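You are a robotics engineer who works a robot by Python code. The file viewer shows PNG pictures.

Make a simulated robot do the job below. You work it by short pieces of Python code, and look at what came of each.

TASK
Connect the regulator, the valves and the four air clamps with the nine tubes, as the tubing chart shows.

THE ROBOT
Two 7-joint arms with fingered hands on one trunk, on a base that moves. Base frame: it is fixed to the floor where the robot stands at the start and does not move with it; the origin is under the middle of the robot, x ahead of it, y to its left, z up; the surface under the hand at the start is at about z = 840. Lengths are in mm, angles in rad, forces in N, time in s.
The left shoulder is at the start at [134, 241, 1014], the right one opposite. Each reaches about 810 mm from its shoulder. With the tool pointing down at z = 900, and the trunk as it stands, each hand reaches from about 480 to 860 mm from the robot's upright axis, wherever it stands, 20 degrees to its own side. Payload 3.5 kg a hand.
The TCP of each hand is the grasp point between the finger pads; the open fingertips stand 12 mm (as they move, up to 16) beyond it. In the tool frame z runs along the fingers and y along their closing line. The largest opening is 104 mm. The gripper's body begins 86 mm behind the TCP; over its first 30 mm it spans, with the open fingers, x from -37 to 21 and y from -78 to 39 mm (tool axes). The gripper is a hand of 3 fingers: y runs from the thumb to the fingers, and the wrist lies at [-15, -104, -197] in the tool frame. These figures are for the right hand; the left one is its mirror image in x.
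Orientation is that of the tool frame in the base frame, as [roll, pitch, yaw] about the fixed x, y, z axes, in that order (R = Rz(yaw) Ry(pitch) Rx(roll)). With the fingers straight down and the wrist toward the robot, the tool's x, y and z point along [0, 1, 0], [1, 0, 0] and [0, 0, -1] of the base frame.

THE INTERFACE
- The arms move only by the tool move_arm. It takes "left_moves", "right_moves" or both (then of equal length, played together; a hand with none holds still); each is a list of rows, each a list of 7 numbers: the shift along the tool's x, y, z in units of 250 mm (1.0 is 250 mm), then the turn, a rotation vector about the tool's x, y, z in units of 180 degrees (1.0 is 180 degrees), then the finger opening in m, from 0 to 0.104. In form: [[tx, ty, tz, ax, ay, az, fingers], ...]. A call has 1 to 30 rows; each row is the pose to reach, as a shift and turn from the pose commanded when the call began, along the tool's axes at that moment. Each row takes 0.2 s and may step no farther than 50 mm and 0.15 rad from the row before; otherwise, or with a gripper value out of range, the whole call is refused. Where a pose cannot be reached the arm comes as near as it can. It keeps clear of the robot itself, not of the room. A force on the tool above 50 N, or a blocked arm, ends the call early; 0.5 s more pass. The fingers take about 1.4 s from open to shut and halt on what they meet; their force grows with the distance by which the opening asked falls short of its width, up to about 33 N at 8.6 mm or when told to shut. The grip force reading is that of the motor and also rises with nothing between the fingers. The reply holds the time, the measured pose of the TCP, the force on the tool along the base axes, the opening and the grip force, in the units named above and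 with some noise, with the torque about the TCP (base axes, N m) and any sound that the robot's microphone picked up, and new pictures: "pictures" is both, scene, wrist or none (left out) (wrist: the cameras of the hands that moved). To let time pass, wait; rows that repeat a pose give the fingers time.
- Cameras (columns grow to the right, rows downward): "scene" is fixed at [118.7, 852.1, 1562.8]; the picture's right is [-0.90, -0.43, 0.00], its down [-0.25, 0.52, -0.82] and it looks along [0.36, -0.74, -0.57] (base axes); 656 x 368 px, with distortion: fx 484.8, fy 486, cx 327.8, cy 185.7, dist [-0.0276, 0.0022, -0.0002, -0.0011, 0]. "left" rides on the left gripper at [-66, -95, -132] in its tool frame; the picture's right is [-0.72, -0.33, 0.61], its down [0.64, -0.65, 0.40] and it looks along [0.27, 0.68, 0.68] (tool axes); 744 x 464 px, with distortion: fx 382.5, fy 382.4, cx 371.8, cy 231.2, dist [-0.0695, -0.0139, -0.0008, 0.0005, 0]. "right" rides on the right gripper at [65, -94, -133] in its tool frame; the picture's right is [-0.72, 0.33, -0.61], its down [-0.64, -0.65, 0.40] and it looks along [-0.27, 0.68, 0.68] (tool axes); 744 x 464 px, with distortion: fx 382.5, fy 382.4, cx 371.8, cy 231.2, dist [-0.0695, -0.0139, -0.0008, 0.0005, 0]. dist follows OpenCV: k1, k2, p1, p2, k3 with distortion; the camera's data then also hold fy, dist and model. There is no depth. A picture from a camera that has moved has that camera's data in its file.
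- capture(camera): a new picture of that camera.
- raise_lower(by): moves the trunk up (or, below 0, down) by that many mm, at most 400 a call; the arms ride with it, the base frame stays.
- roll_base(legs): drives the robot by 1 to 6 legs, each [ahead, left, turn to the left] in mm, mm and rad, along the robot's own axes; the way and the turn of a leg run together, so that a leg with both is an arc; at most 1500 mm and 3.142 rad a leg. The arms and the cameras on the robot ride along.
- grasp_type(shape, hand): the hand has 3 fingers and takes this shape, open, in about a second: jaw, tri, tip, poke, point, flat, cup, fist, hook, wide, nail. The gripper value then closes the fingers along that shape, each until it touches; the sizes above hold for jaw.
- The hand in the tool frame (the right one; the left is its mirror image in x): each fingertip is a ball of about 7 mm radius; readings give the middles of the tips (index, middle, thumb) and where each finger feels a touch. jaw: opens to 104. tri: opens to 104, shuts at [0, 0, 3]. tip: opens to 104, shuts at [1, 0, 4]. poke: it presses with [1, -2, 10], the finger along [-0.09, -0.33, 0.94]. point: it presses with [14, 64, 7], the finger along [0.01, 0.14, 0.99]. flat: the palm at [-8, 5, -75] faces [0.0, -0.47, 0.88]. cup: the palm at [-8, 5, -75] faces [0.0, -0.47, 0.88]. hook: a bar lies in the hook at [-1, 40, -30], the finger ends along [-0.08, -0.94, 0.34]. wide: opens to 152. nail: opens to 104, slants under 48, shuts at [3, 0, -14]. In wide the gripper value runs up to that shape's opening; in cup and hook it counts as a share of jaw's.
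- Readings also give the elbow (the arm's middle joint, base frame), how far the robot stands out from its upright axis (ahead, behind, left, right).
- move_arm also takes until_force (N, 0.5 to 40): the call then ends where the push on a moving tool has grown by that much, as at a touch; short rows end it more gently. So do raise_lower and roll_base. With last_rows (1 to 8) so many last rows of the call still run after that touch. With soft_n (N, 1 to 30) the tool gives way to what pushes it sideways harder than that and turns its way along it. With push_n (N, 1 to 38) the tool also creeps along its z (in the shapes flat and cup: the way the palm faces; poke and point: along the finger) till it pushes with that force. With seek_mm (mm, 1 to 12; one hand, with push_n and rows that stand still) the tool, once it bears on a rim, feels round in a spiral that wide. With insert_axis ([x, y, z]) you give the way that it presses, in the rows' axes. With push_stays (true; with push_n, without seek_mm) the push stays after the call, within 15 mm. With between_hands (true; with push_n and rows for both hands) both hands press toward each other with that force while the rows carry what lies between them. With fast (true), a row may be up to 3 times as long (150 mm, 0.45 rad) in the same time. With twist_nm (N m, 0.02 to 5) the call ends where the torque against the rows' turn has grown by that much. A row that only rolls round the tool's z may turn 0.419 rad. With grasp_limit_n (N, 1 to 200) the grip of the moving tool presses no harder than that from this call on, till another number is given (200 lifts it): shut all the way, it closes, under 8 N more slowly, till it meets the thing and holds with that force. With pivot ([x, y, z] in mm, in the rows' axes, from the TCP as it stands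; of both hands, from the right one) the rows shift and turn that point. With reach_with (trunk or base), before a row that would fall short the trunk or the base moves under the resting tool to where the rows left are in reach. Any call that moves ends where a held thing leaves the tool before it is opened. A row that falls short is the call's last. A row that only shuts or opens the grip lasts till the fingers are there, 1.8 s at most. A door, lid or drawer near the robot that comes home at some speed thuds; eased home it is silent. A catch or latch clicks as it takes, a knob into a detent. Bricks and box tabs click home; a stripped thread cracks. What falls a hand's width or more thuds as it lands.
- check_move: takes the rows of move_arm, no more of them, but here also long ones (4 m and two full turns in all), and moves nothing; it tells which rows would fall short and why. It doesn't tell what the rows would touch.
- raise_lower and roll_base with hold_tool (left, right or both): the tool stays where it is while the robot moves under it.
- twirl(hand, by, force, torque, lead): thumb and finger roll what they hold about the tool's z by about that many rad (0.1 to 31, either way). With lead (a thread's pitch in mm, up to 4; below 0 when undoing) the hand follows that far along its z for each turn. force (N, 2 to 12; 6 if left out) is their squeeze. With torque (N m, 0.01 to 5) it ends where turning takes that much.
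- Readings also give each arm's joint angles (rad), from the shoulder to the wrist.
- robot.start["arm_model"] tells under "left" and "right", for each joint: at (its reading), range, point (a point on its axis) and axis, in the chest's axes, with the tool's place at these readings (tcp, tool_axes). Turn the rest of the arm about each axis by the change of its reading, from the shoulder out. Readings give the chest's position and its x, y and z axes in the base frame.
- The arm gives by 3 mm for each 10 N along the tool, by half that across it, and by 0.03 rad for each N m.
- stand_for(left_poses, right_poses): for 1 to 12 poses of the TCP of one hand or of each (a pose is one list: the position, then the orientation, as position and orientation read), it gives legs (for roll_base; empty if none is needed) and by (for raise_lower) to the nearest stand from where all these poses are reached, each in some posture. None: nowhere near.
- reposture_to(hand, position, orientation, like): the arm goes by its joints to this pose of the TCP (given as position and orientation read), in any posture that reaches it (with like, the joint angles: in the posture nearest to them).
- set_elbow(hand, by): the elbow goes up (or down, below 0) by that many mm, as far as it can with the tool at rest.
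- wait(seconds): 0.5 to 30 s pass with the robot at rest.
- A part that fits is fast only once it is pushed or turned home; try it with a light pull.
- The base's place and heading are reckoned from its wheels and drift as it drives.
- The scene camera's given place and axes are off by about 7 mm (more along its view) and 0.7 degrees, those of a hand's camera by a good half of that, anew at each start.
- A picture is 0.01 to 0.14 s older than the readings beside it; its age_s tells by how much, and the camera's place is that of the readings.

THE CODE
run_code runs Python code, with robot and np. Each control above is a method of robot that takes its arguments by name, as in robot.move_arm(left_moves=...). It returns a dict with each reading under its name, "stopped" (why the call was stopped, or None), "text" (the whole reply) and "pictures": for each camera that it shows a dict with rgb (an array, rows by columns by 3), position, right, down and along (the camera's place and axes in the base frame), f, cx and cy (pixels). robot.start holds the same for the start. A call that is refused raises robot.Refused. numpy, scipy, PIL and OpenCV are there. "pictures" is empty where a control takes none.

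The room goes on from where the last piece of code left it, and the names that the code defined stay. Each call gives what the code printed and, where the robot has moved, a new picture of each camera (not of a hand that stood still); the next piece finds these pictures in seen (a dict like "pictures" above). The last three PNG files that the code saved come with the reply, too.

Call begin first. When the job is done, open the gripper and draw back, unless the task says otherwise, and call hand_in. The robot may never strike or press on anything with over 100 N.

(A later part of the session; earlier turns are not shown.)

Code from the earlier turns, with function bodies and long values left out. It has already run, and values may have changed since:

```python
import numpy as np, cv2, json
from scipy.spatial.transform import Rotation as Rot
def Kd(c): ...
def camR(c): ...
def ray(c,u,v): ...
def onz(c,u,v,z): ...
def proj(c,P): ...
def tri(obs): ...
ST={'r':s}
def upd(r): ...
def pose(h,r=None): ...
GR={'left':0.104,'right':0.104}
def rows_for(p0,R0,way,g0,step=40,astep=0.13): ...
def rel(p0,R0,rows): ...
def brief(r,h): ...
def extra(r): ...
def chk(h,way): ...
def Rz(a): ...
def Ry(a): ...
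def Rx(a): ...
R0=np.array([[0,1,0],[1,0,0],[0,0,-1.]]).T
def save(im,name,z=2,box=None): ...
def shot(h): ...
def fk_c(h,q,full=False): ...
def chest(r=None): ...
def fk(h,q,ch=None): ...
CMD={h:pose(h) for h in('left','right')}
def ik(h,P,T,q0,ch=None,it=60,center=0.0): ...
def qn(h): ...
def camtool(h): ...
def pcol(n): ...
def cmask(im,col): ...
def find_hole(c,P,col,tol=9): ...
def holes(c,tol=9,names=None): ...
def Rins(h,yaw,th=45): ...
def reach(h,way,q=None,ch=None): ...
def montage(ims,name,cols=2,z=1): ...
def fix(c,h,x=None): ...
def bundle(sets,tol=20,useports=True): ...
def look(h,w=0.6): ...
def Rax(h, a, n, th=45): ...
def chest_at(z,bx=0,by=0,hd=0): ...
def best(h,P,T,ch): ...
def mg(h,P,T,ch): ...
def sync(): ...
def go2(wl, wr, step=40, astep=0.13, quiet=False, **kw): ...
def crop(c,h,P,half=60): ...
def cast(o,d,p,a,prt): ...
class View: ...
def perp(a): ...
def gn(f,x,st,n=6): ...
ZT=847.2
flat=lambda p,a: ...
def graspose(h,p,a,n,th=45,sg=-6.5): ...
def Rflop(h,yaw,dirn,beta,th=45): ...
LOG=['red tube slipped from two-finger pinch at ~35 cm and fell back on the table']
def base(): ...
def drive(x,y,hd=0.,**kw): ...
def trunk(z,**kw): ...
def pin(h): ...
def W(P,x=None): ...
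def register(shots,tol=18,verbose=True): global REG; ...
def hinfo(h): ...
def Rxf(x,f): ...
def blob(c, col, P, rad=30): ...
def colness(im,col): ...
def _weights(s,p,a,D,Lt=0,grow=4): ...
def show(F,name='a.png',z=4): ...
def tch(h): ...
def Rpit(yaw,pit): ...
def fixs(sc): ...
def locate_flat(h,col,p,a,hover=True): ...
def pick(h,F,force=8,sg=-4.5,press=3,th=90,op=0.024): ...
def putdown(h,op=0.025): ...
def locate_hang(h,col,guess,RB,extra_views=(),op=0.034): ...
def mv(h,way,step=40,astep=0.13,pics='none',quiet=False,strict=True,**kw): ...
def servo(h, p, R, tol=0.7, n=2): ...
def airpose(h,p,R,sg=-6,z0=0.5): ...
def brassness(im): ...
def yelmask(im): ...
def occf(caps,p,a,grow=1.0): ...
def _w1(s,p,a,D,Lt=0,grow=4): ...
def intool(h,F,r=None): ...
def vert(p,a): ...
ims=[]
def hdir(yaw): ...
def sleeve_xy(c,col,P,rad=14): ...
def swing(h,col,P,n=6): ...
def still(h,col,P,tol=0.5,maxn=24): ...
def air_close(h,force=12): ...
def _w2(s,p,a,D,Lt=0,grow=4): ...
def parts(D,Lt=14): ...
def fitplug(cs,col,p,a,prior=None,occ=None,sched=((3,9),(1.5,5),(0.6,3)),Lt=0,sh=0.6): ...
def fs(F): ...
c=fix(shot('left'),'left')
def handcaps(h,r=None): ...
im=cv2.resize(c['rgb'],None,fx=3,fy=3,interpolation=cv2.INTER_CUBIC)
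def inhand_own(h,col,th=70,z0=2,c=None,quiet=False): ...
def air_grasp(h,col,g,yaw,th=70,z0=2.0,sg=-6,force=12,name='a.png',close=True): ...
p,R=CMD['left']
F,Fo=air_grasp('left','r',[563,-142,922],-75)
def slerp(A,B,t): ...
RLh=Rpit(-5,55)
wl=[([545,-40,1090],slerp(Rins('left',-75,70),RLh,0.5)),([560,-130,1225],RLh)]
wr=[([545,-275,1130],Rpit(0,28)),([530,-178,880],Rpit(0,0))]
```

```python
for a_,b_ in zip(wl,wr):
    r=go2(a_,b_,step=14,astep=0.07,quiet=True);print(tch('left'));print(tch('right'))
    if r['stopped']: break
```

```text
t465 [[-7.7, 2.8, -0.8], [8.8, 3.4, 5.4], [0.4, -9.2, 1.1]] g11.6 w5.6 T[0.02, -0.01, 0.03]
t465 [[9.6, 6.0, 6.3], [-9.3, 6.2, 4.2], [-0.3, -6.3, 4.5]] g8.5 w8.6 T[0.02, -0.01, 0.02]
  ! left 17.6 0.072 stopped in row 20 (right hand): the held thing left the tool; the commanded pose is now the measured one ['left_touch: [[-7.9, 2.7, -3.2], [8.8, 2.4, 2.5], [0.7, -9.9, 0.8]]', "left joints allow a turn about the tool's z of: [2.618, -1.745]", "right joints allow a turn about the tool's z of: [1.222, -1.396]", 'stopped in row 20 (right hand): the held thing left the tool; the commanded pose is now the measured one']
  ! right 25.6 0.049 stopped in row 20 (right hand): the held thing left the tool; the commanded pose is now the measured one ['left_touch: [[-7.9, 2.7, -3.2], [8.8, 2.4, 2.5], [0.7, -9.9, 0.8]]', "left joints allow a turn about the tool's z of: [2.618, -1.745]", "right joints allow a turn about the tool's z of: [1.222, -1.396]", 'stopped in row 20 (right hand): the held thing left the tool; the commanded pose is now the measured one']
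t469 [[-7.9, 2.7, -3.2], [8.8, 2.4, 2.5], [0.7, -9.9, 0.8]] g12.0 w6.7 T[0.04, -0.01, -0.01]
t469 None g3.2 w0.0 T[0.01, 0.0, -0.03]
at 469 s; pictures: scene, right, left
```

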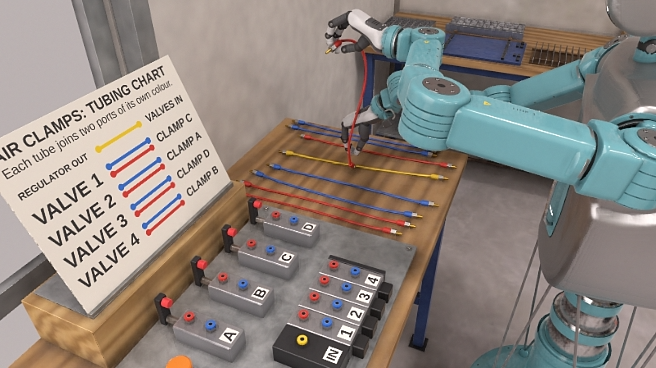

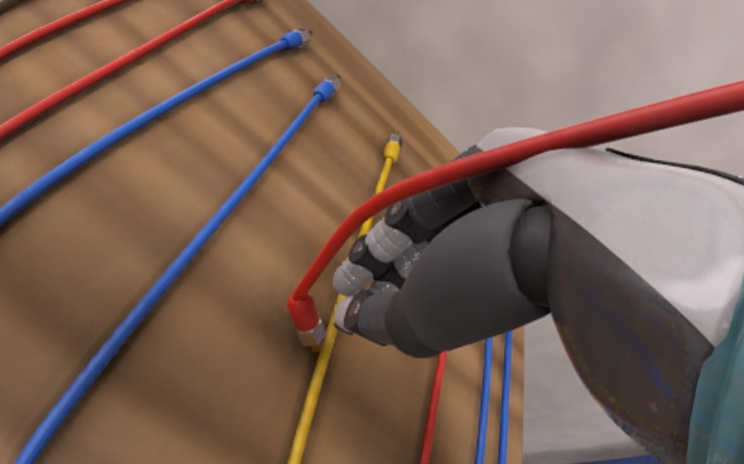

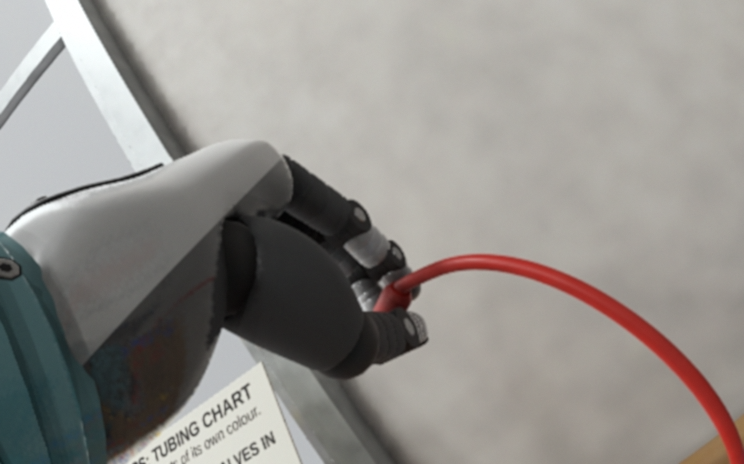

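```python
LOG.append('plug slipped from right hand a few cm above table during first swap')
p,R=CMD['right'];print(p,CMD['left'][0])
mv('right',[(p+[0,-30,15],R,0.03),(p+[-10,-130,50],R)],step=20,quiet=True)
mv('right',[([500,-330,980],Rins('right',60,50))],quiet=True)
Fo=inhand_own('left','r')
ims=[]
for z in(1225,1240,1255,1270,1300):
    mv('left',([560,-110,z],RLh),step=4,quiet=True);ims.append(look('right',1));print(tch('left'))
montage(ims[1:],'a.png',2)
```

```text
[ 530.4 -187.1  903.9] [ 557.5 -118.2 1212.2]
  > ['stopped in row 8 (left hand): the held thing left the tool; the commanded pose is now the measured one']
  ! right 42.1 0.001 stopped in row 8 (left hand): the held thing left the tool; the commanded pose is now the measured one [ 523.8 -277.7  939.6] [0.99, 0.363, -0.616, 1.522, 0.393, -1.454, 0.555]
Traceback (most recent call last):
  File "code69", line 4, in <module>
    mv('right',[(p+[0,-30,15],R,0.03),(p+[-10,-130,50],R)],step=20,quiet=True)
    ~~^^^^^^^^^^^^^^^^^^^^^^^^^^^^^^^^^^^^^^^^^^^^^^^^^^^^^^^^^^^^^^^^^^^^^^^^
  File "code56", line 17, in mv
    if strict: raise RuntimeError('move fell short')
               ^^^^^^^^^^^^^^^^^^^^^^^^^^^^^^^^^^^^^
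RuntimeError: move fell short
at 471 s; pictures: scene, right, left
```

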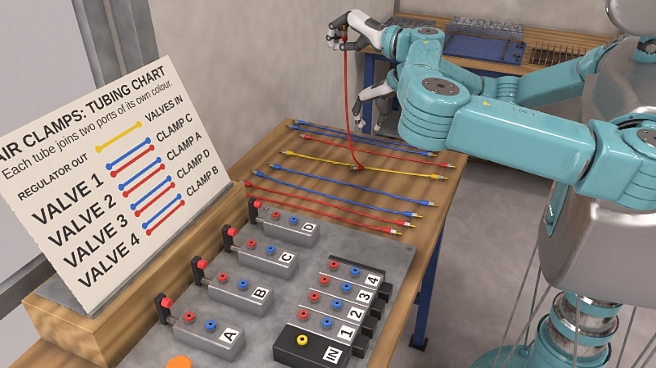

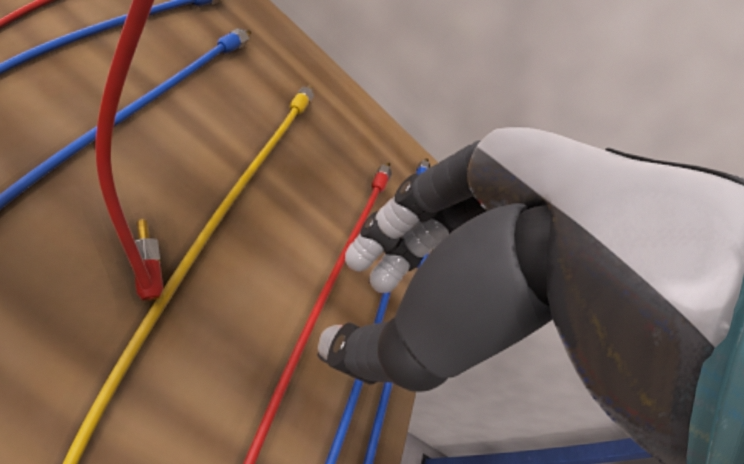

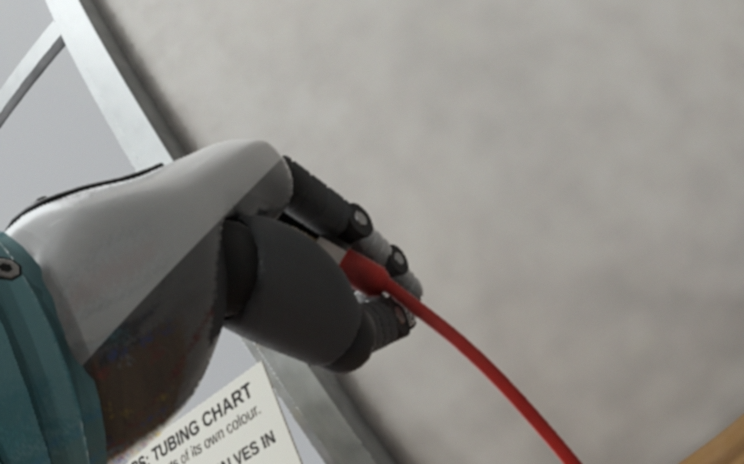

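```python
sync();GR['left']=0.0
r=upd(robot.wait(seconds=10));print(r['left_mean force'],r['right_mean force'],tch('left'))
way=[([620,-130,1100],Rpit(-5,50)),([690,-140,960],Rpit(-10,40)),([700,-140,900],Rpit(-10,35))]
print(chk('left',way)[:300])
for w in way:
    r=mv('left',w,step=12,astep=0.05,quiet=True,strict=False);print(tch('left'))
```

```text
[-0.06, 0.03, -0.03] [-0.08, -0.05, -0.01] t483 [[-9.7, 6.7, -23.4], None, [-4.1, -6.0, -23.5]] g10.5 w0.0 T[0.01, -0.06, 0.01]
left hand would fall short: row 2, 3 (row 2: the arm is stretched; short by 29.0 mm and 0.035 rad; the last pose is in reach with the trunk moved by -200.0 mm; with reach_with the robot looks for a place from which the rows are in reach)
left fingertips at the last pose, as now bent (base frame): [[
t486 [[-8.6, 6.6, -23.3], None, [-3.9, -5.9, -24.1]] g10.8 w0.0 T[0.0, -0.01, -0.02]
  > ['left hand out of reach, approached as far as the arm can: row 12 (row 12: the arm is stretched; short by 4.0 mm and 0.0 rad)']
  ! left 25.2 0.035 None [ 677.3 -138.1  981.7] [1.463, -0.314, -1.733, 0.211, -0.051, -0.37, 1.742]
t489 [[-9.6, 7.0, -23.3], None, [-3.5, -6.5, -24.3]] g5.1 w0.0 T[-0.04, -0.03, 0.0]
  > ['left hand out of reach, approached as far as the arm can: row 1 (row 1: the arm is stretched; short by 8.0 mm and 0.017 rad)']
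  ! left 83.9 0.113 None [ 675.5 -137.4  980.2] [1.463, -0.319, -1.733, 0.199, -0.026, -0.363, 1.717]
t490 None g11.9 w0.0 T[0.0, 0.0, -0.01]
at 490 s; pictures: scene, left
```

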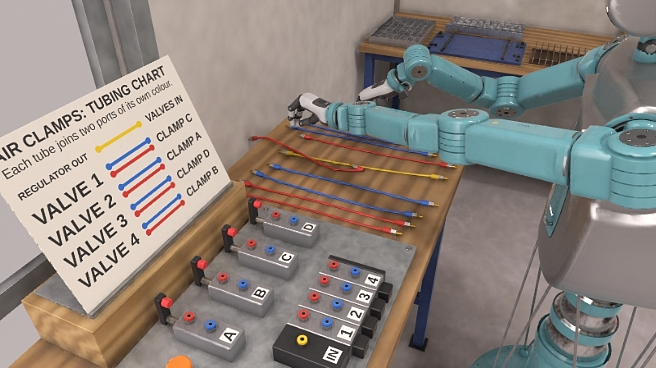

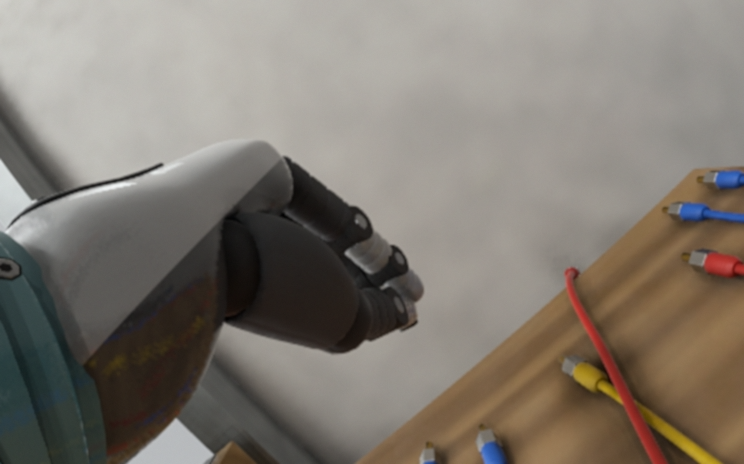

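```python
LOG.append('same red tube: far plug fell ~14 cm from left hand onto table')
sync();mv('left',[([560,-20,1080],Rpit(-10,45),0.03),([500,120,1080],Rins('left',-80,45))],quiet=True)
mv('right',[([500,-230,960],Rpit(0,0),0.03)],quiet=True);c=look('right');cl=shot('left')
```

```text
at 496 s; pictures: scene, right, left
```

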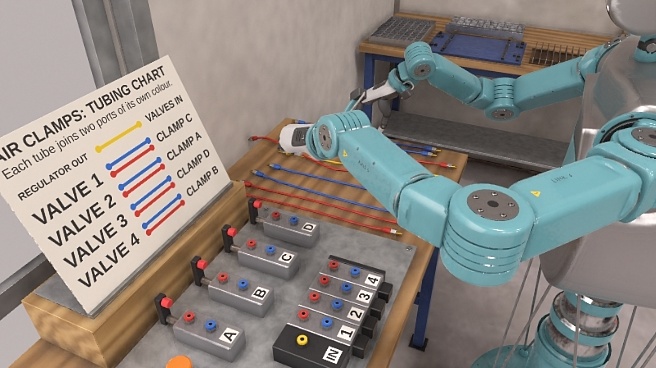

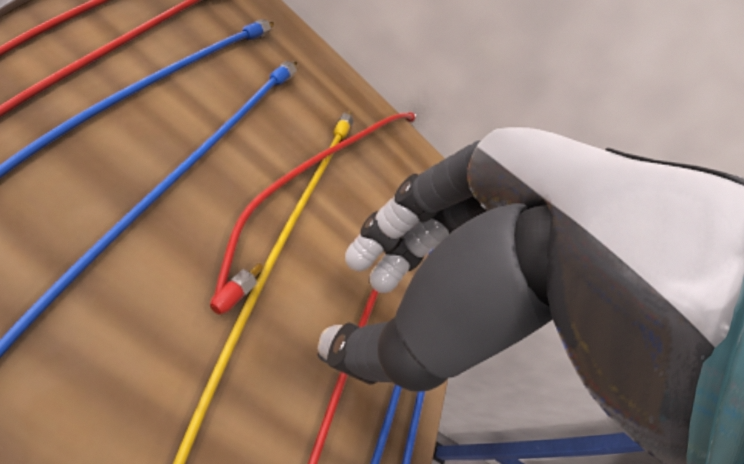

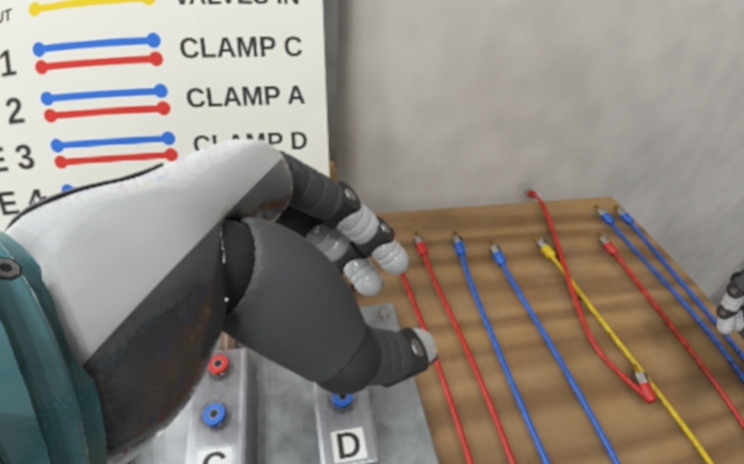

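```python
def topview(cs,x0,x1,y0,y1,z=843,k=3,name='a.png'):
    X,Y=np.meshgrid(np.arange(x1,x0,-1/k),np.arange(y1,y0,-1/k),indexing='ij');out=[]
    for c in cs:
        P=np.c_[X.ravel(),Y.ravel(),np.full(X.size,z)];q=(P-c['position'])@camR(c);n=q[:,:2]/np.maximum(q[:,2:],1);r2=(n**2).sum(1)[:,None];d=c['dist']
        uv=n*(1+d[0]*r2+d[1]*r2**2)*c['f']+[c['cx'],c['cy']];uv[(r2[:,0]>2)]=-10
        im=cv2.remap(c['rgb'],uv[:,0].reshape(X.shape).astype(np.float32),uv[:,1].reshape(X.shape).astype(np.float32),cv2.INTER_LINEAR)
        for x in range(int(np.ceil(x0/50))*50,int(x1),50):
            cv2.line(im,(0,int((x1-x)*k)),(12,int((x1-x)*k)),(255,255,255));cv2.putText(im,str(x),(14,int((x1-x)*k)+4),0,.45,(255,255,255))
            for y in range(int(np.ceil(y0/50))*50,int(y1),50): cv2.circle(im,(int((y1-y)*k),int((x1-x)*k)),1,(0,255,0),-1)
        for y in range(int(np.ceil(y0/50))*50,int(y1),50): cv2.putText(im,str(y),(int((y1-y)*k)-18,14),0,.45,(255,255,255))
        out.append(im)
    montage(out,name,len(out))
topview([fix(c,'right'),fix(cl,'left')],400,920,-340,-60,k=2)
```

```text
at 496 s; pictures: a.png
```

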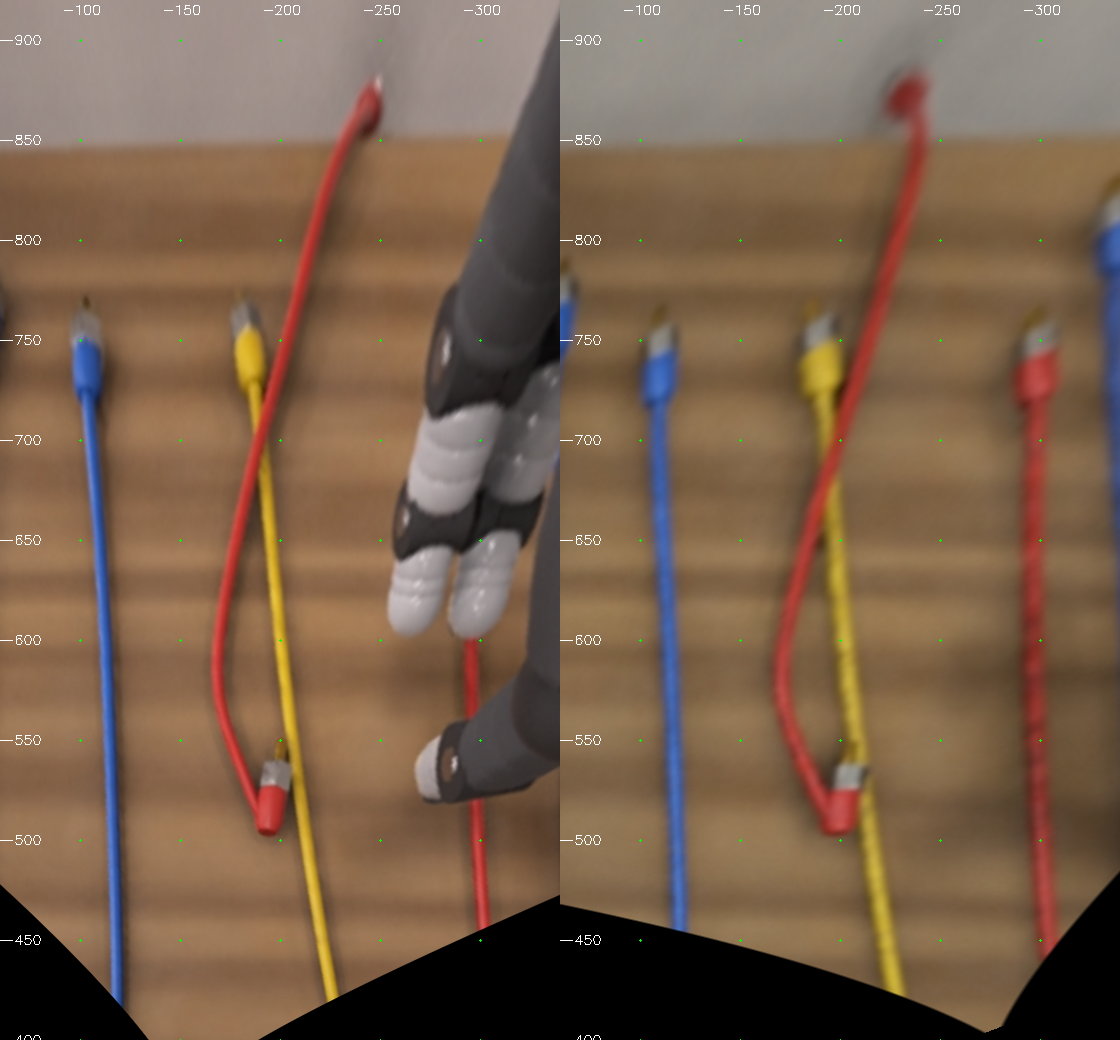

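```python
gR=Rz(86)@R0;tp=np.array([600,-170.5,843.]);gp=np.r_[tp[:2],851]
way=[([590,-175,930],Rz(50)@R0,0.012),(gp+[0,0,30],gR)];print(chk('right',way+[(gp,gR)])[:200])
mv('right',way,quiet=True);c=fix(look('right'),'right');topview([c],520,700,-240,-110,k=4,name='b.png');print(hinfo('right'),pose('right')[0])
```

```text
right hand would fall short: row 2, 3 (row 2: the arm is stretched; short by 51.0 mm and 0.646 rad; the last pose is in reach with the trunk moved by -200.0 mm; with reach_with the robot looks for a p
  > ['right hand out of reach, approached as far as the arm can: row 8 (row 8: the arm is stretched; short by 11.0 mm and 0.122 rad)']
  ! right 53.0 0.629 None [ 586.4 -173.3  932.1] [1.497, -0.07, -0.579, 0.215, 1.005, -1.065, -0.81]
Traceback (most recent call last):
  File "code73", line 4, in <module>
    mv('right',way,quiet=True);c=fix(look('right'),'right');topview([c],520,700,-240,-110,k=4,name='b.png');print(hinfo('right'),pose('right')[0])
    ~~^^^^^^^^^^^^^^^^^^^^^^^^
  File "code56", line 17, in mv
    if strict: raise RuntimeError('move fell short')
               ^^^^^^^^^^^^^^^^^^^^^^^^^^^^^^^^^^^^^
RuntimeError: move fell short
at 498 s; pictures: scene, right
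```

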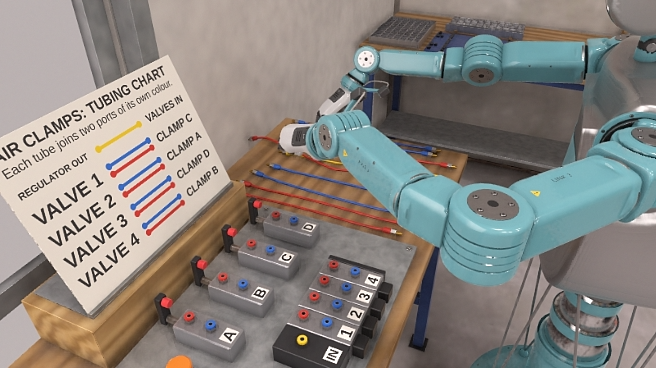

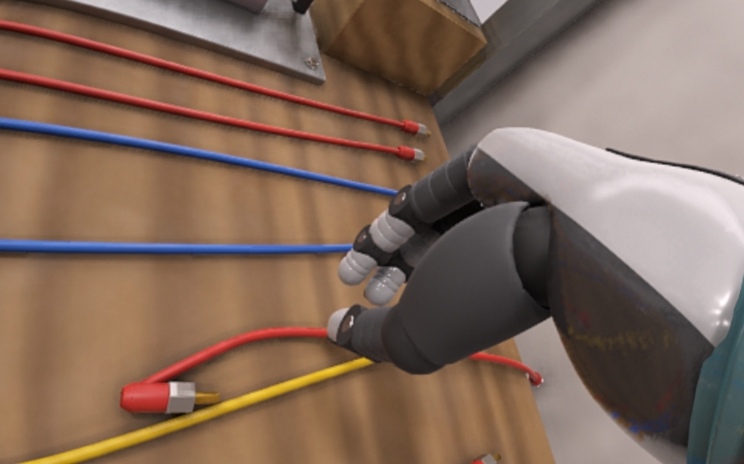

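```python
def need(h,way):
    t=chk(h,way)
    if not t.startswith('every'): raise RuntimeError('unreachable: '+t[:330])
def mvc(h,way,**kw):
    need(h,way);kw.setdefault('quiet',True);return mv(h,way,**kw)
sync();mvc('right',[([500,-175,1040],Rz(40)@R0)]);mvc('left',[([430,200,1170],Rins('left',-80,45))])
trunk(1110);drive(-10,-100)
way=[([590,-175,930],Rz(50)@R0,0.012),(gp+[0,0,30],gR)];need('right',way+[(gp,gR)])
mv('right',way,quiet=True);c=fix(look('right'),'right');topview([c],520,700,-240,-110,k=4,name='b.png');print(hinfo('right'),pose('right')[0])
```

```text
chest [-32.0, -96.9, 1107.9] None
base [-10.8, -100.5, -0.001] None []
right tips [[7.8, 12.9, 4.0], [-9.6, 13.1, 4.4], [-0.2, -14.4, 3.2]] touch None w 11.1 g 0.2 [] [ 600.8 -170.   880.8]
at 507 s; pictures: scene, right, left, b.png
```

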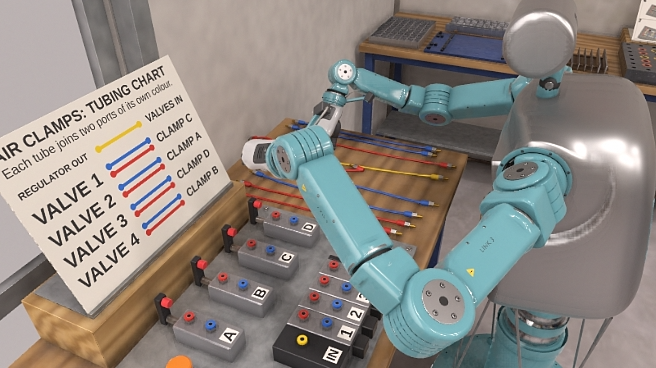

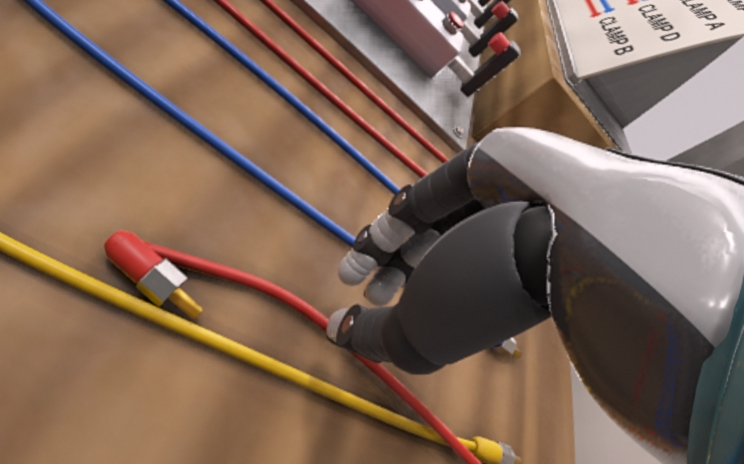

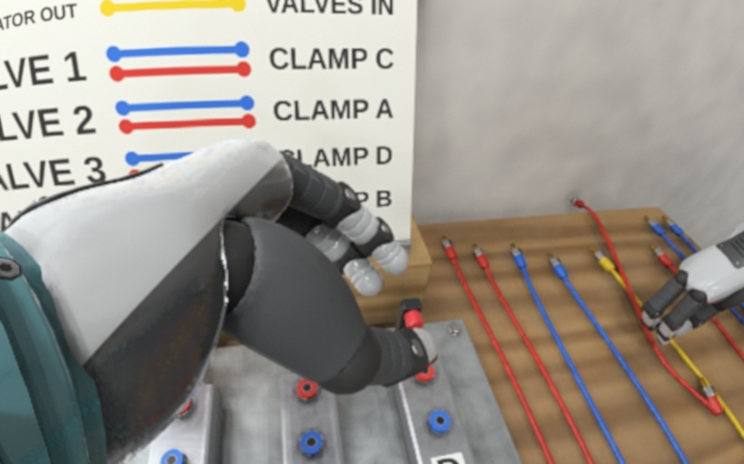

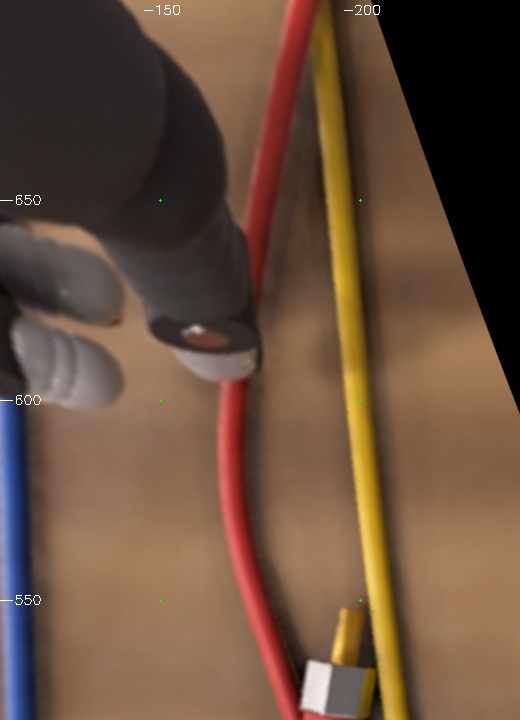

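```python
print(ST['r']['left_elbow'])
gp=np.array([600,-168.5,851.])
mv('right',(gp+[0,0,9],gR),quiet=True)
r=mv('right',(gp+[0,0,-4],gR),step=2,until_force=3,quiet=True);print(brief(r,'right')[:70],tch('right'))
p,R=CMD['right']
r=mv('right',[(p,R,0.0),(p,R,0.0)],grasp_limit_n=5,push_n=3,quiet=True);print(brief(r,'right')[:70],tch('right'))
p,R=CMD['right']
r=mv('right',(p+[0,0,16],R),step=8,quiet=True,strict=False);print(hinfo('right'))
```

```text
[172.3, 431.2, 1083.5]
t509 right p[ 599.6 -168.6  853.4] F[-0.2 -0.2  0.5] w12.4 g0.0 stop:s t509 [None, None, [4.1, -16.2, 12.0]] g0.0 w12.4 T[-0.06, 0.01, -0.01]
t511 right p[ 599.8 -167.4  855. ] F[-2.2  0.2  4.5] w0.3 g4.9 stop:No t511 [None, None, [3.4, -14.1, 12.5]] g4.9 w0.3 T[0.01, 0.06, 0.01]
right tips [[9.1, 4.4, 4.3], [-8.1, 4.7, 4.5], [0.4, -9.1, 3.7]] touch None w 0.3 g 5.3 []
at 512 s; pictures: scene, right
```

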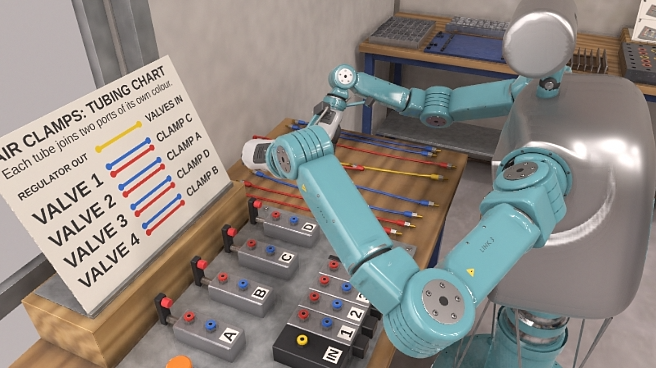

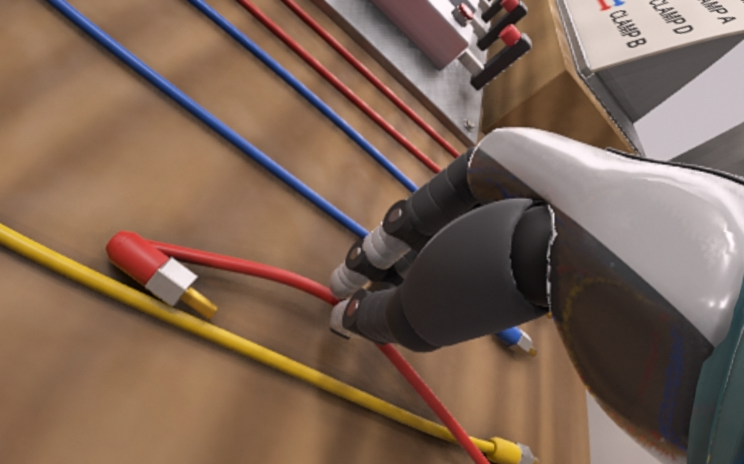

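```python
Rs=Rx(14)@gR
mvc('right',[(np.array([575,-160,880.]),Rs,0.04)]);upd(robot.wait(seconds=.5));t=np.array(ST['r']['right_fingertips']);print((Rs@t.T).T)
off=Rs@t[2];T0=np.array([562,-186,847.5])
mvc('right',[(T0-off+[0,0,8],Rs)])
r=mv('right',(T0-off+[0,0,-4],Rs),step=2,until_force=2,quiet=True);print(brief(r,'right')[:70],tch('right'))
p,R=CMD['right']
r=mv('right',[(p+[-8,20,0],R),(p+[-25,42,0],R)],step=4,quiet=True,push_n=1.5);print(brief(r,'right')[:70],tch('right'))
p,R=CMD['right'];mv('right',[(p+[0,-5,25],R),(p+[-20,-10,60],gR)],quiet=True)
c=fix(look('right'),'right');topview([c],440,680,-260,-90,k=4,name='b.png')
```

```text
[[ -7.5  28.2   2.6]
 [  9.9  27.1   2.3]
 [ -2.2 -25.1 -11. ]]
t518 right p[ 562.7 -162.3  859.2] F[-0.1 -0.3 -0.2] w39.8 g0.0 stop:s t518 None g0.0 w39.8 T[0.0, -0.01, 0.04]
t521 right p[ 537.7 -120.7  860.3] F[ 1.5 -1.2  2.8] w39.0 g0.0 stop:N t521 [None, None, [1.8, -32.7, 12.5]] g0.0 w39.0 T[-0.11, 0.0, 0.02]
at 523 s; pictures: scene, right, b.png
```

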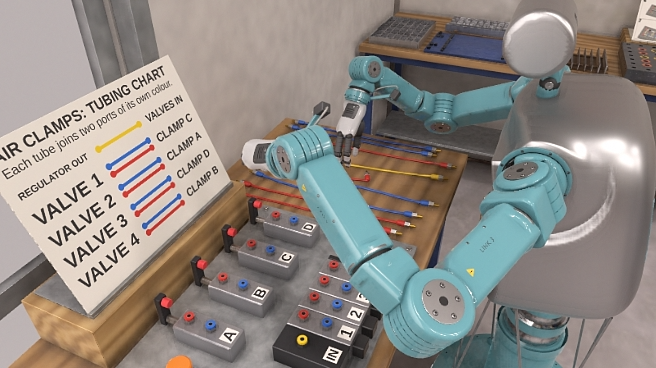

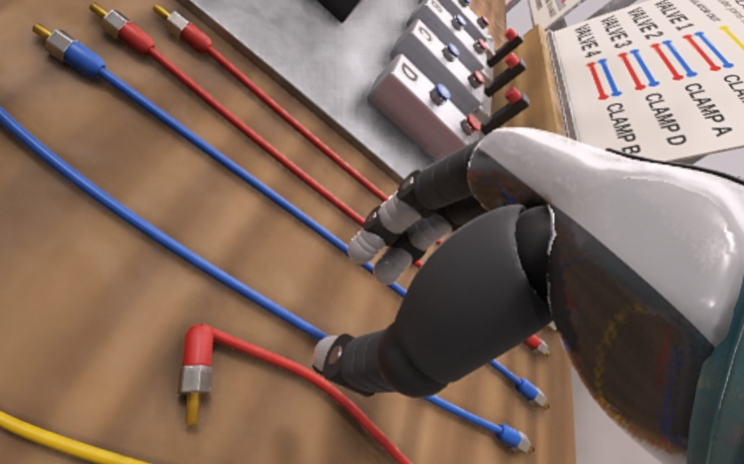

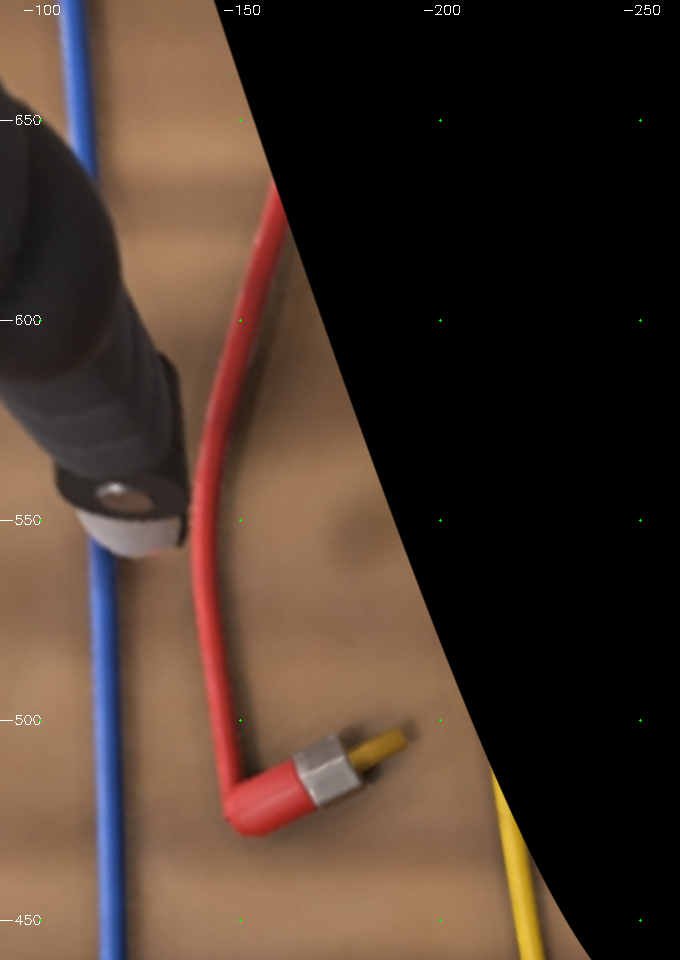

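```python
mvc('right',[(np.array([520,-186,890.]),Rz(10)@R0,0.004),(np.array([520,-186,860.]),Rz(10)@R0)])
r=mv('right',([520,-186,846],Rz(10)@R0),step=2,until_force=2,quiet=True);p,R=CMD['right']
mv('right',[(p+[0,0,1],R),(p+[-42,-3,1],R)],step=5,quiet=True);p,R=CMD['right']
mv('right',[(p+[6,0,10],R),(p+[6,0,45],R)],quiet=True)
F=locate_flat('right','r',np.array([468,-168,ZT]),hdir(-110));show(F)
```

```text
> ['the right forearm leant on something, up to 17 N', 'stops so far: 1', 'stopped in row 12 (right hand): the arm was blocked (forearm on something outside); the commanded pose is now the measured one']
  ! right 14.6 0.015 stopped in row 12 (right hand): the arm was blocked (forearm on something outside); the commanded pose is now the measured one [ 521.4 -184.5  874.5] [0.967, 0.286, -0.702, 2.025, 0.377, -1.824, 0.7]
Traceback (most recent call last):
  File "code77", line 2, in <module>
    mvc('right',[(np.array([520,-186,890.]),Rz(10)@R0,0.004),(np.array([520,-186,860.]),Rz(10)@R0)])
    ~~~^^^^^^^^^^^^^^^^^^^^^^^^^^^^^^^^^^^^^^^^^^^^^^^^^^^^^^^^^^^^^^^^^^^^^^^^^^^^^^^^^^^^^^^^^^^^^
  File "code74", line 6, in mvc
    need(h,way);kw.setdefault('quiet',True);return mv(h,way,**kw)
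                                                   ~~^^^^^^^^^^^^
  File "code56", line 17, in mv
    if strict: raise RuntimeError('move fell short')
               ^^^^^^^^^^^^^^^^^^^^^^^^^^^^^^^^^^^^^
RuntimeError: move fell short
at 526 s; pictures: scene, right
```

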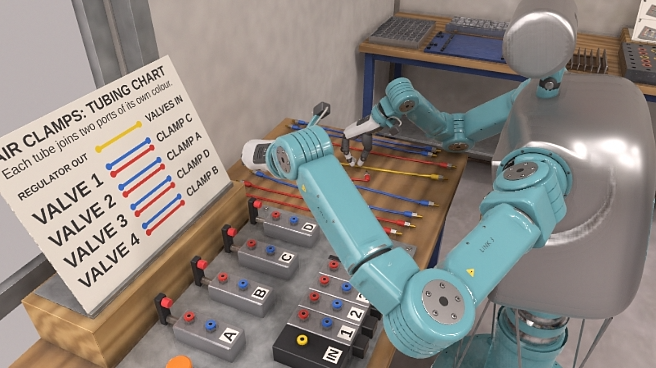

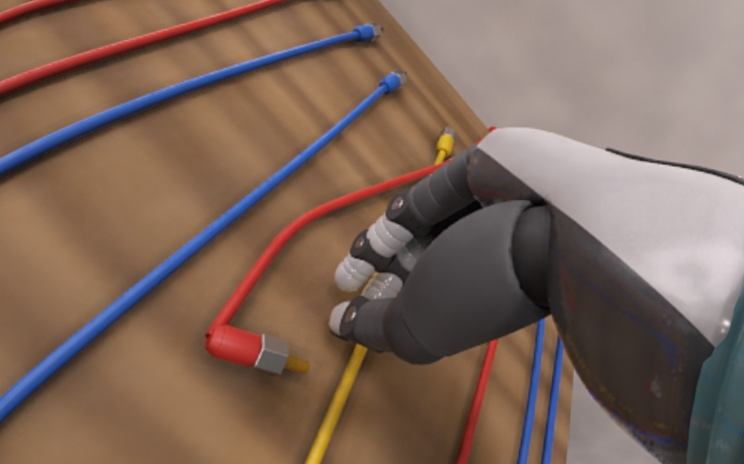

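```python
LOG.append('right forearm leant on table edge once, 17 N')
print(ST['r']['right_elbow'],ST['r']['right_joint angles'])
sync();p,R=CMD['right'];mv('right',(p+[0,0,60],R),quiet=True)
r=upd(robot.set_elbow(hand='right',by=150));sync();print(r['right_elbow'],r['right_joint angles'],extra(r))
def floor_h(P):
    x,y=P[0],P[1]
    if x>675 and 90<y<600: return 940+max(0,x-700)*2.3
    if 280<x<=675 and 95<y<620: return 945
    if x>255 and -420<y<1500: return 852
    return 0
def links(h,q,ch=None):
    c,C=ch or chest();p,R,pts,axs=fk_c(h,q,True);pts=c+pts@C.T
    return pts[1],pts[3],pts[5]
def clear(h,q,ch=None):
    sh,el,wr=links(h,q,ch);m=1e9
    for A,B,r0,r1 in((sh,el,60,62),(el,wr,62,42)):
        for t in np.linspace(0,1,8):
            P=A+(B-A)*t;rr=r0+(r1-r0)*t
            for d in([0,0],[.7,0],[0,.7],[0,-.7],[1,0]):
                dz=np.sqrt(max(0,1-d[0]**2-d[1]**2))*rr;m=min(m,P[2]-dz-floor_h(P[:2]+np.array(d)*rr))
    return m
def predict(h,way):
    if not isinstance(way,list): way=[way]
    q=qn(h);m=1e9
    for p,R,g in rows_for(*CMD[h],way,GR[h],50,0.2):
        q=ik(h,p,R,q,it=15)[0];m=min(m,clear(h,q))
    return m,q
def need(h,way,mc=25):
    t=chk(h,way)
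    if not t.startswith('every'): raise RuntimeError('unreachable: '+t[:330])
    m,q=predict(h,way)
    if m<mc and m<clear(h,qn(h))-2: raise RuntimeError(f'{h} arm clearance {m:.0f} q {q}')
    return m
print(clear('right',np.array([0.967,0.286,-0.702,2.025,0.377,-1.824,0.7])),links('right',np.array([0.967,0.286,-0.702,2.025,0.377,-1.824,0.7])),clear('right',qn('right')),clear('left',qn('left')))
```

```text
[303.0, -408.3, 904.3] [0.967, 0.286, -0.702, 2.025, 0.377, -1.824, 0.7]
  > ['the right forearm leant on something, up to 15 N', 'stops so far: 1']
[351.3, -483.5, 1093.6] [1.726, 0.592, -1.401, 2.018, 0.969, -1.492, 1.237] ['stops so far: 1']
-10.770809687766814 (array([  87. , -340.9, 1104.5]), array([ 303.1, -408.5,  903.2]), array([ 420.3, -218.6, 1072.1])) 195.264401540265 154.26817993029613
at 528 s; pictures: scene, right
```

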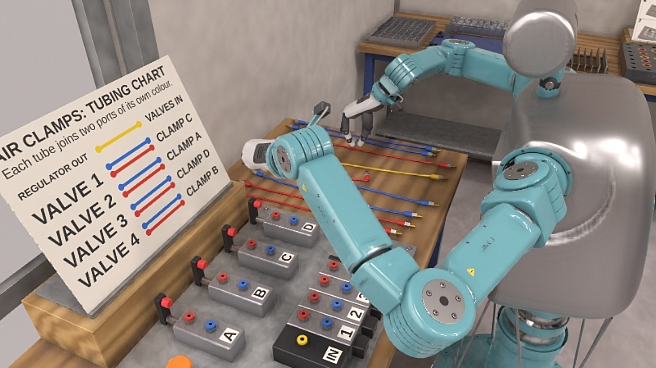

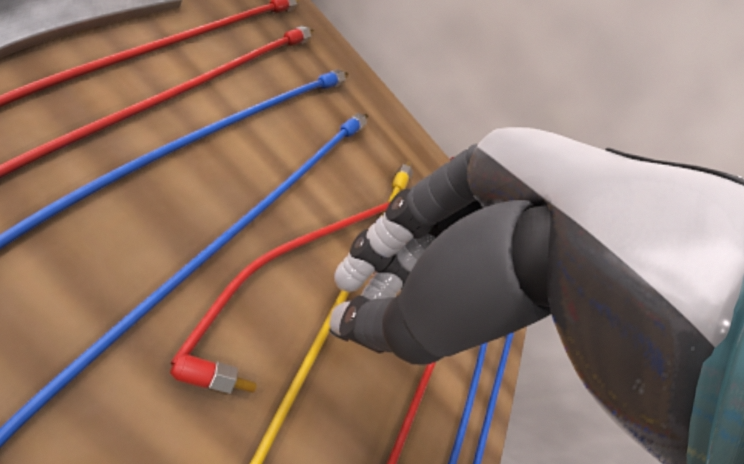

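```python
_mv=mv
def mv(h,way,check=True,**kw):
    kw.setdefault('quiet',True)
    if not isinstance(way,list): way=[way]
    far=max(np.linalg.norm(np.array(w[0])-CMD[h][0])+200*Rot.from_matrix(CMD[h][1].T@w[1]).magnitude() for w in way)
    if check and far>6:
        try: need(h,way,45)
        except RuntimeError as e:
            if 'clearance' not in str(e): raise
            print('  raising elbow:',e);upd(robot.set_elbow(hand=h,by=80));need(h,way,30)
    r=_mv(h,way,**kw);m=clear(h,qn(h))
    if m<35: print('  low arm',h,round(m))
    return r
mvc=mv
_go2=go2
def go2(wl,wr,check=True,**kw):
    kw.setdefault('quiet',True)
    if check:
        rows={h:rel(*CMD[h],[(np.array(w[0],float),w[1],GR[h])]) for h,w in(('left',wl),('right',wr))}
        t=robot.check_move(left_moves=rows['left'],right_moves=rows['right'])['text']
        if not t.startswith('every'): raise RuntimeError('unreachable: '+t[:330])
        for h,w in(('left',wl),('right',wr)):
            m,q=predict(h,w)
            if m<45 and m<clear(h,qn(h))-2:
                print('  raising elbow',h,m);upd(robot.set_elbow(hand=h,by=80));m,q=predict(h,w)
                if m<30: raise RuntimeError(f'{h} clearance {m}')
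    r=_go2(wl,wr,**kw)
    if r['stopped']: raise RuntimeError(r['stopped'])
    return r
drive(-100,-100);trunk(1180)
mv('right',[(np.array([520,-186,900.]),Rz(10)@R0,0.004)]);c=fix(look('right'),'right')
F=fitplug([c],'r',[484,-168,ZT],hdir(-68),flat);print(fs(F),ST['r']['right_elbow'])
d=F['p']-[484,-168,ZT];d[2]=0
mv('right',[(np.array([520,-186,860.])+d,Rz(10)@R0)])
r=mv('right',(np.array([520,-186,846])+d,Rz(10)@R0),step=2,until_force=2);p,R=CMD['right']
mv('right',[(p+[0,0,1],R),(p+[-42,-3,1],R)],step=5);p,R=CMD['right']
mv('right',[(p+[6,0,10],R),(p+[6,0,45],R)])
F=locate_flat('right','r',np.array([468,-168,ZT])+d,hdir(-110));show(F)
```

```text
base [-94.8, -99.9, -0.006] None ['stops so far: 1']
chest [-44.4, -100.3, 1180.3] None
  > ['stops so far: 1']
p[ 482.2 -167.8  847.4] a[ 24.9 -51.6   0.4] cost 5.2 off[0.0] dr[0.2] b[0.92] [234.1, -424.6, 1048.7]
  > ['stops so far: 1']
  > ['stops so far: 1']
  > ['stops so far: 1']
  > ['stops so far: 1']
  > ['stops so far: 1']
p[ 465.2 -164.9  847.3] a[-29.2 -49.3   0. ] cost 10.3 off[0.0] dr[0.1] b[0.91]
at 541 s; pictures: scene, right, left, a.png
```

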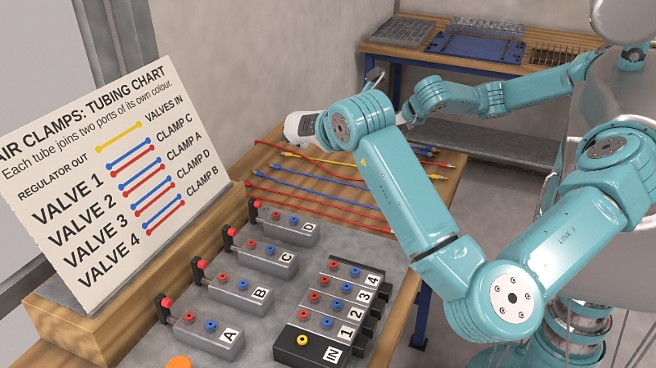

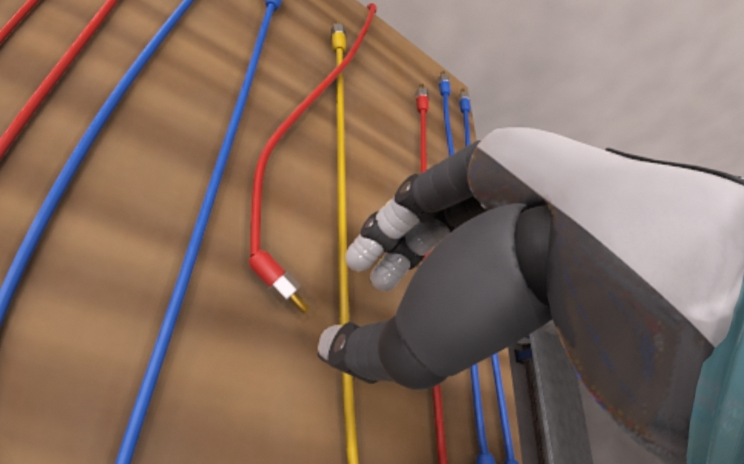

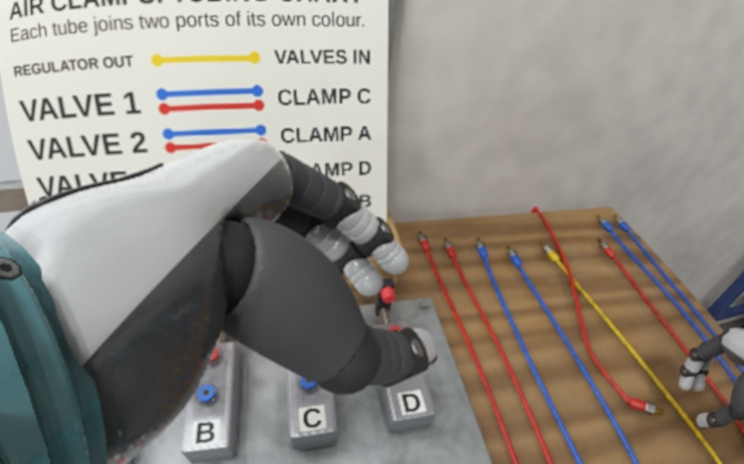

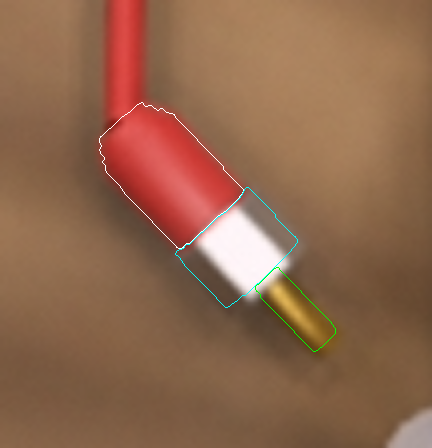

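```python
_extra=extra
def extra(r): return [l for l in _extra(r) if l!='stops so far: %d'%NST]
NST=1
pick('right',F,press=4)
def hoist(h,way,ztop=1345):
    for w in way:
        mv(h,w,step=14,astep=0.08);print(tch(h))
    p,R=CMD[h]
    mv(h,([p[0],p[1],1268],R),step=8);upd(robot.wait(seconds=1))
    for z in(1278,1286,1296): mv(h,([p[0],p[1],z],R),step=2.5);upd(robot.wait(seconds=.7))
    mv(h,([p[0],p[1],ztop],R),step=5);print(tch(h))
hoist('right',[([430,-160,930],Rpit(-35,0)),([400,-160,960],Rpit(-40,5)),([500,-170,1100],Rpit(-25,25)),([555,-180,1220],Rpit(-10,55))])
c=look('left')
```

```text
t544 right p[ 469.1 -159.7  853. ] F[0.2 1.  2.9] w24.5 g0.1 stop:stop [ 467.7 -161.6  850.8] [None, None, [3.9, -22.8, 12.9]]
t545 right p[ 470.1 -161.5  854.1] F[ 0.6 -0.3  4.9] w0.6 g7.7 stop:No t545 [[7.4, 5.4, 5.9], [-7.8, 6.2, 6.4], [-1.1, -8.1, 5.3]] g7.7 w0.6 T[0.01, -0.01, -0.01]
None t546 [[8.3, 4.8, 6.7], [-8.5, 6.2, 6.9], [-0.4, -7.6, 5.3]] g7.8 w0.2 T[-0.02, -0.01, 0.01] [[9.1, 8.9, 5.6], [-7.5, 10.5, 4.7], [-1.0, -12.7, 3.8]]
t547 [[7.4, 4.6, 5.6], [-7.7, 6.2, 8.0], [-1.0, -8.1, 4.9]] g7.7 w0.0 T[0.01, -0.02, -0.02]
t549 [[7.6, 4.9, 6.3], [-7.9, 6.1, 7.0], [-1.2, -7.6, 4.3]] g7.6 w0.0 T[-0.01, -0.01, 0.03]
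t552 [[7.3, 4.7, 5.8], [-7.5, 6.2, 6.3], [-1.2, -8.0, 4.8]] g7.5 w0.0 T[0.0, -0.03, 0.01]
t554 [[7.7, 5.0, 6.9], [-8.2, 5.9, 6.9], [-1.1, -8.6, 4.8]] g7.8 w0.0 T[0.02, -0.01, -0.02]
t566 [[8.5, 3.7, 7.0], [-7.9, 4.9, 5.6], [-1.0, -7.8, 6.3]] g7.8 w0.0 T[0.0, 0.03, 0.04]
at 567 s; pictures: scene, right
```

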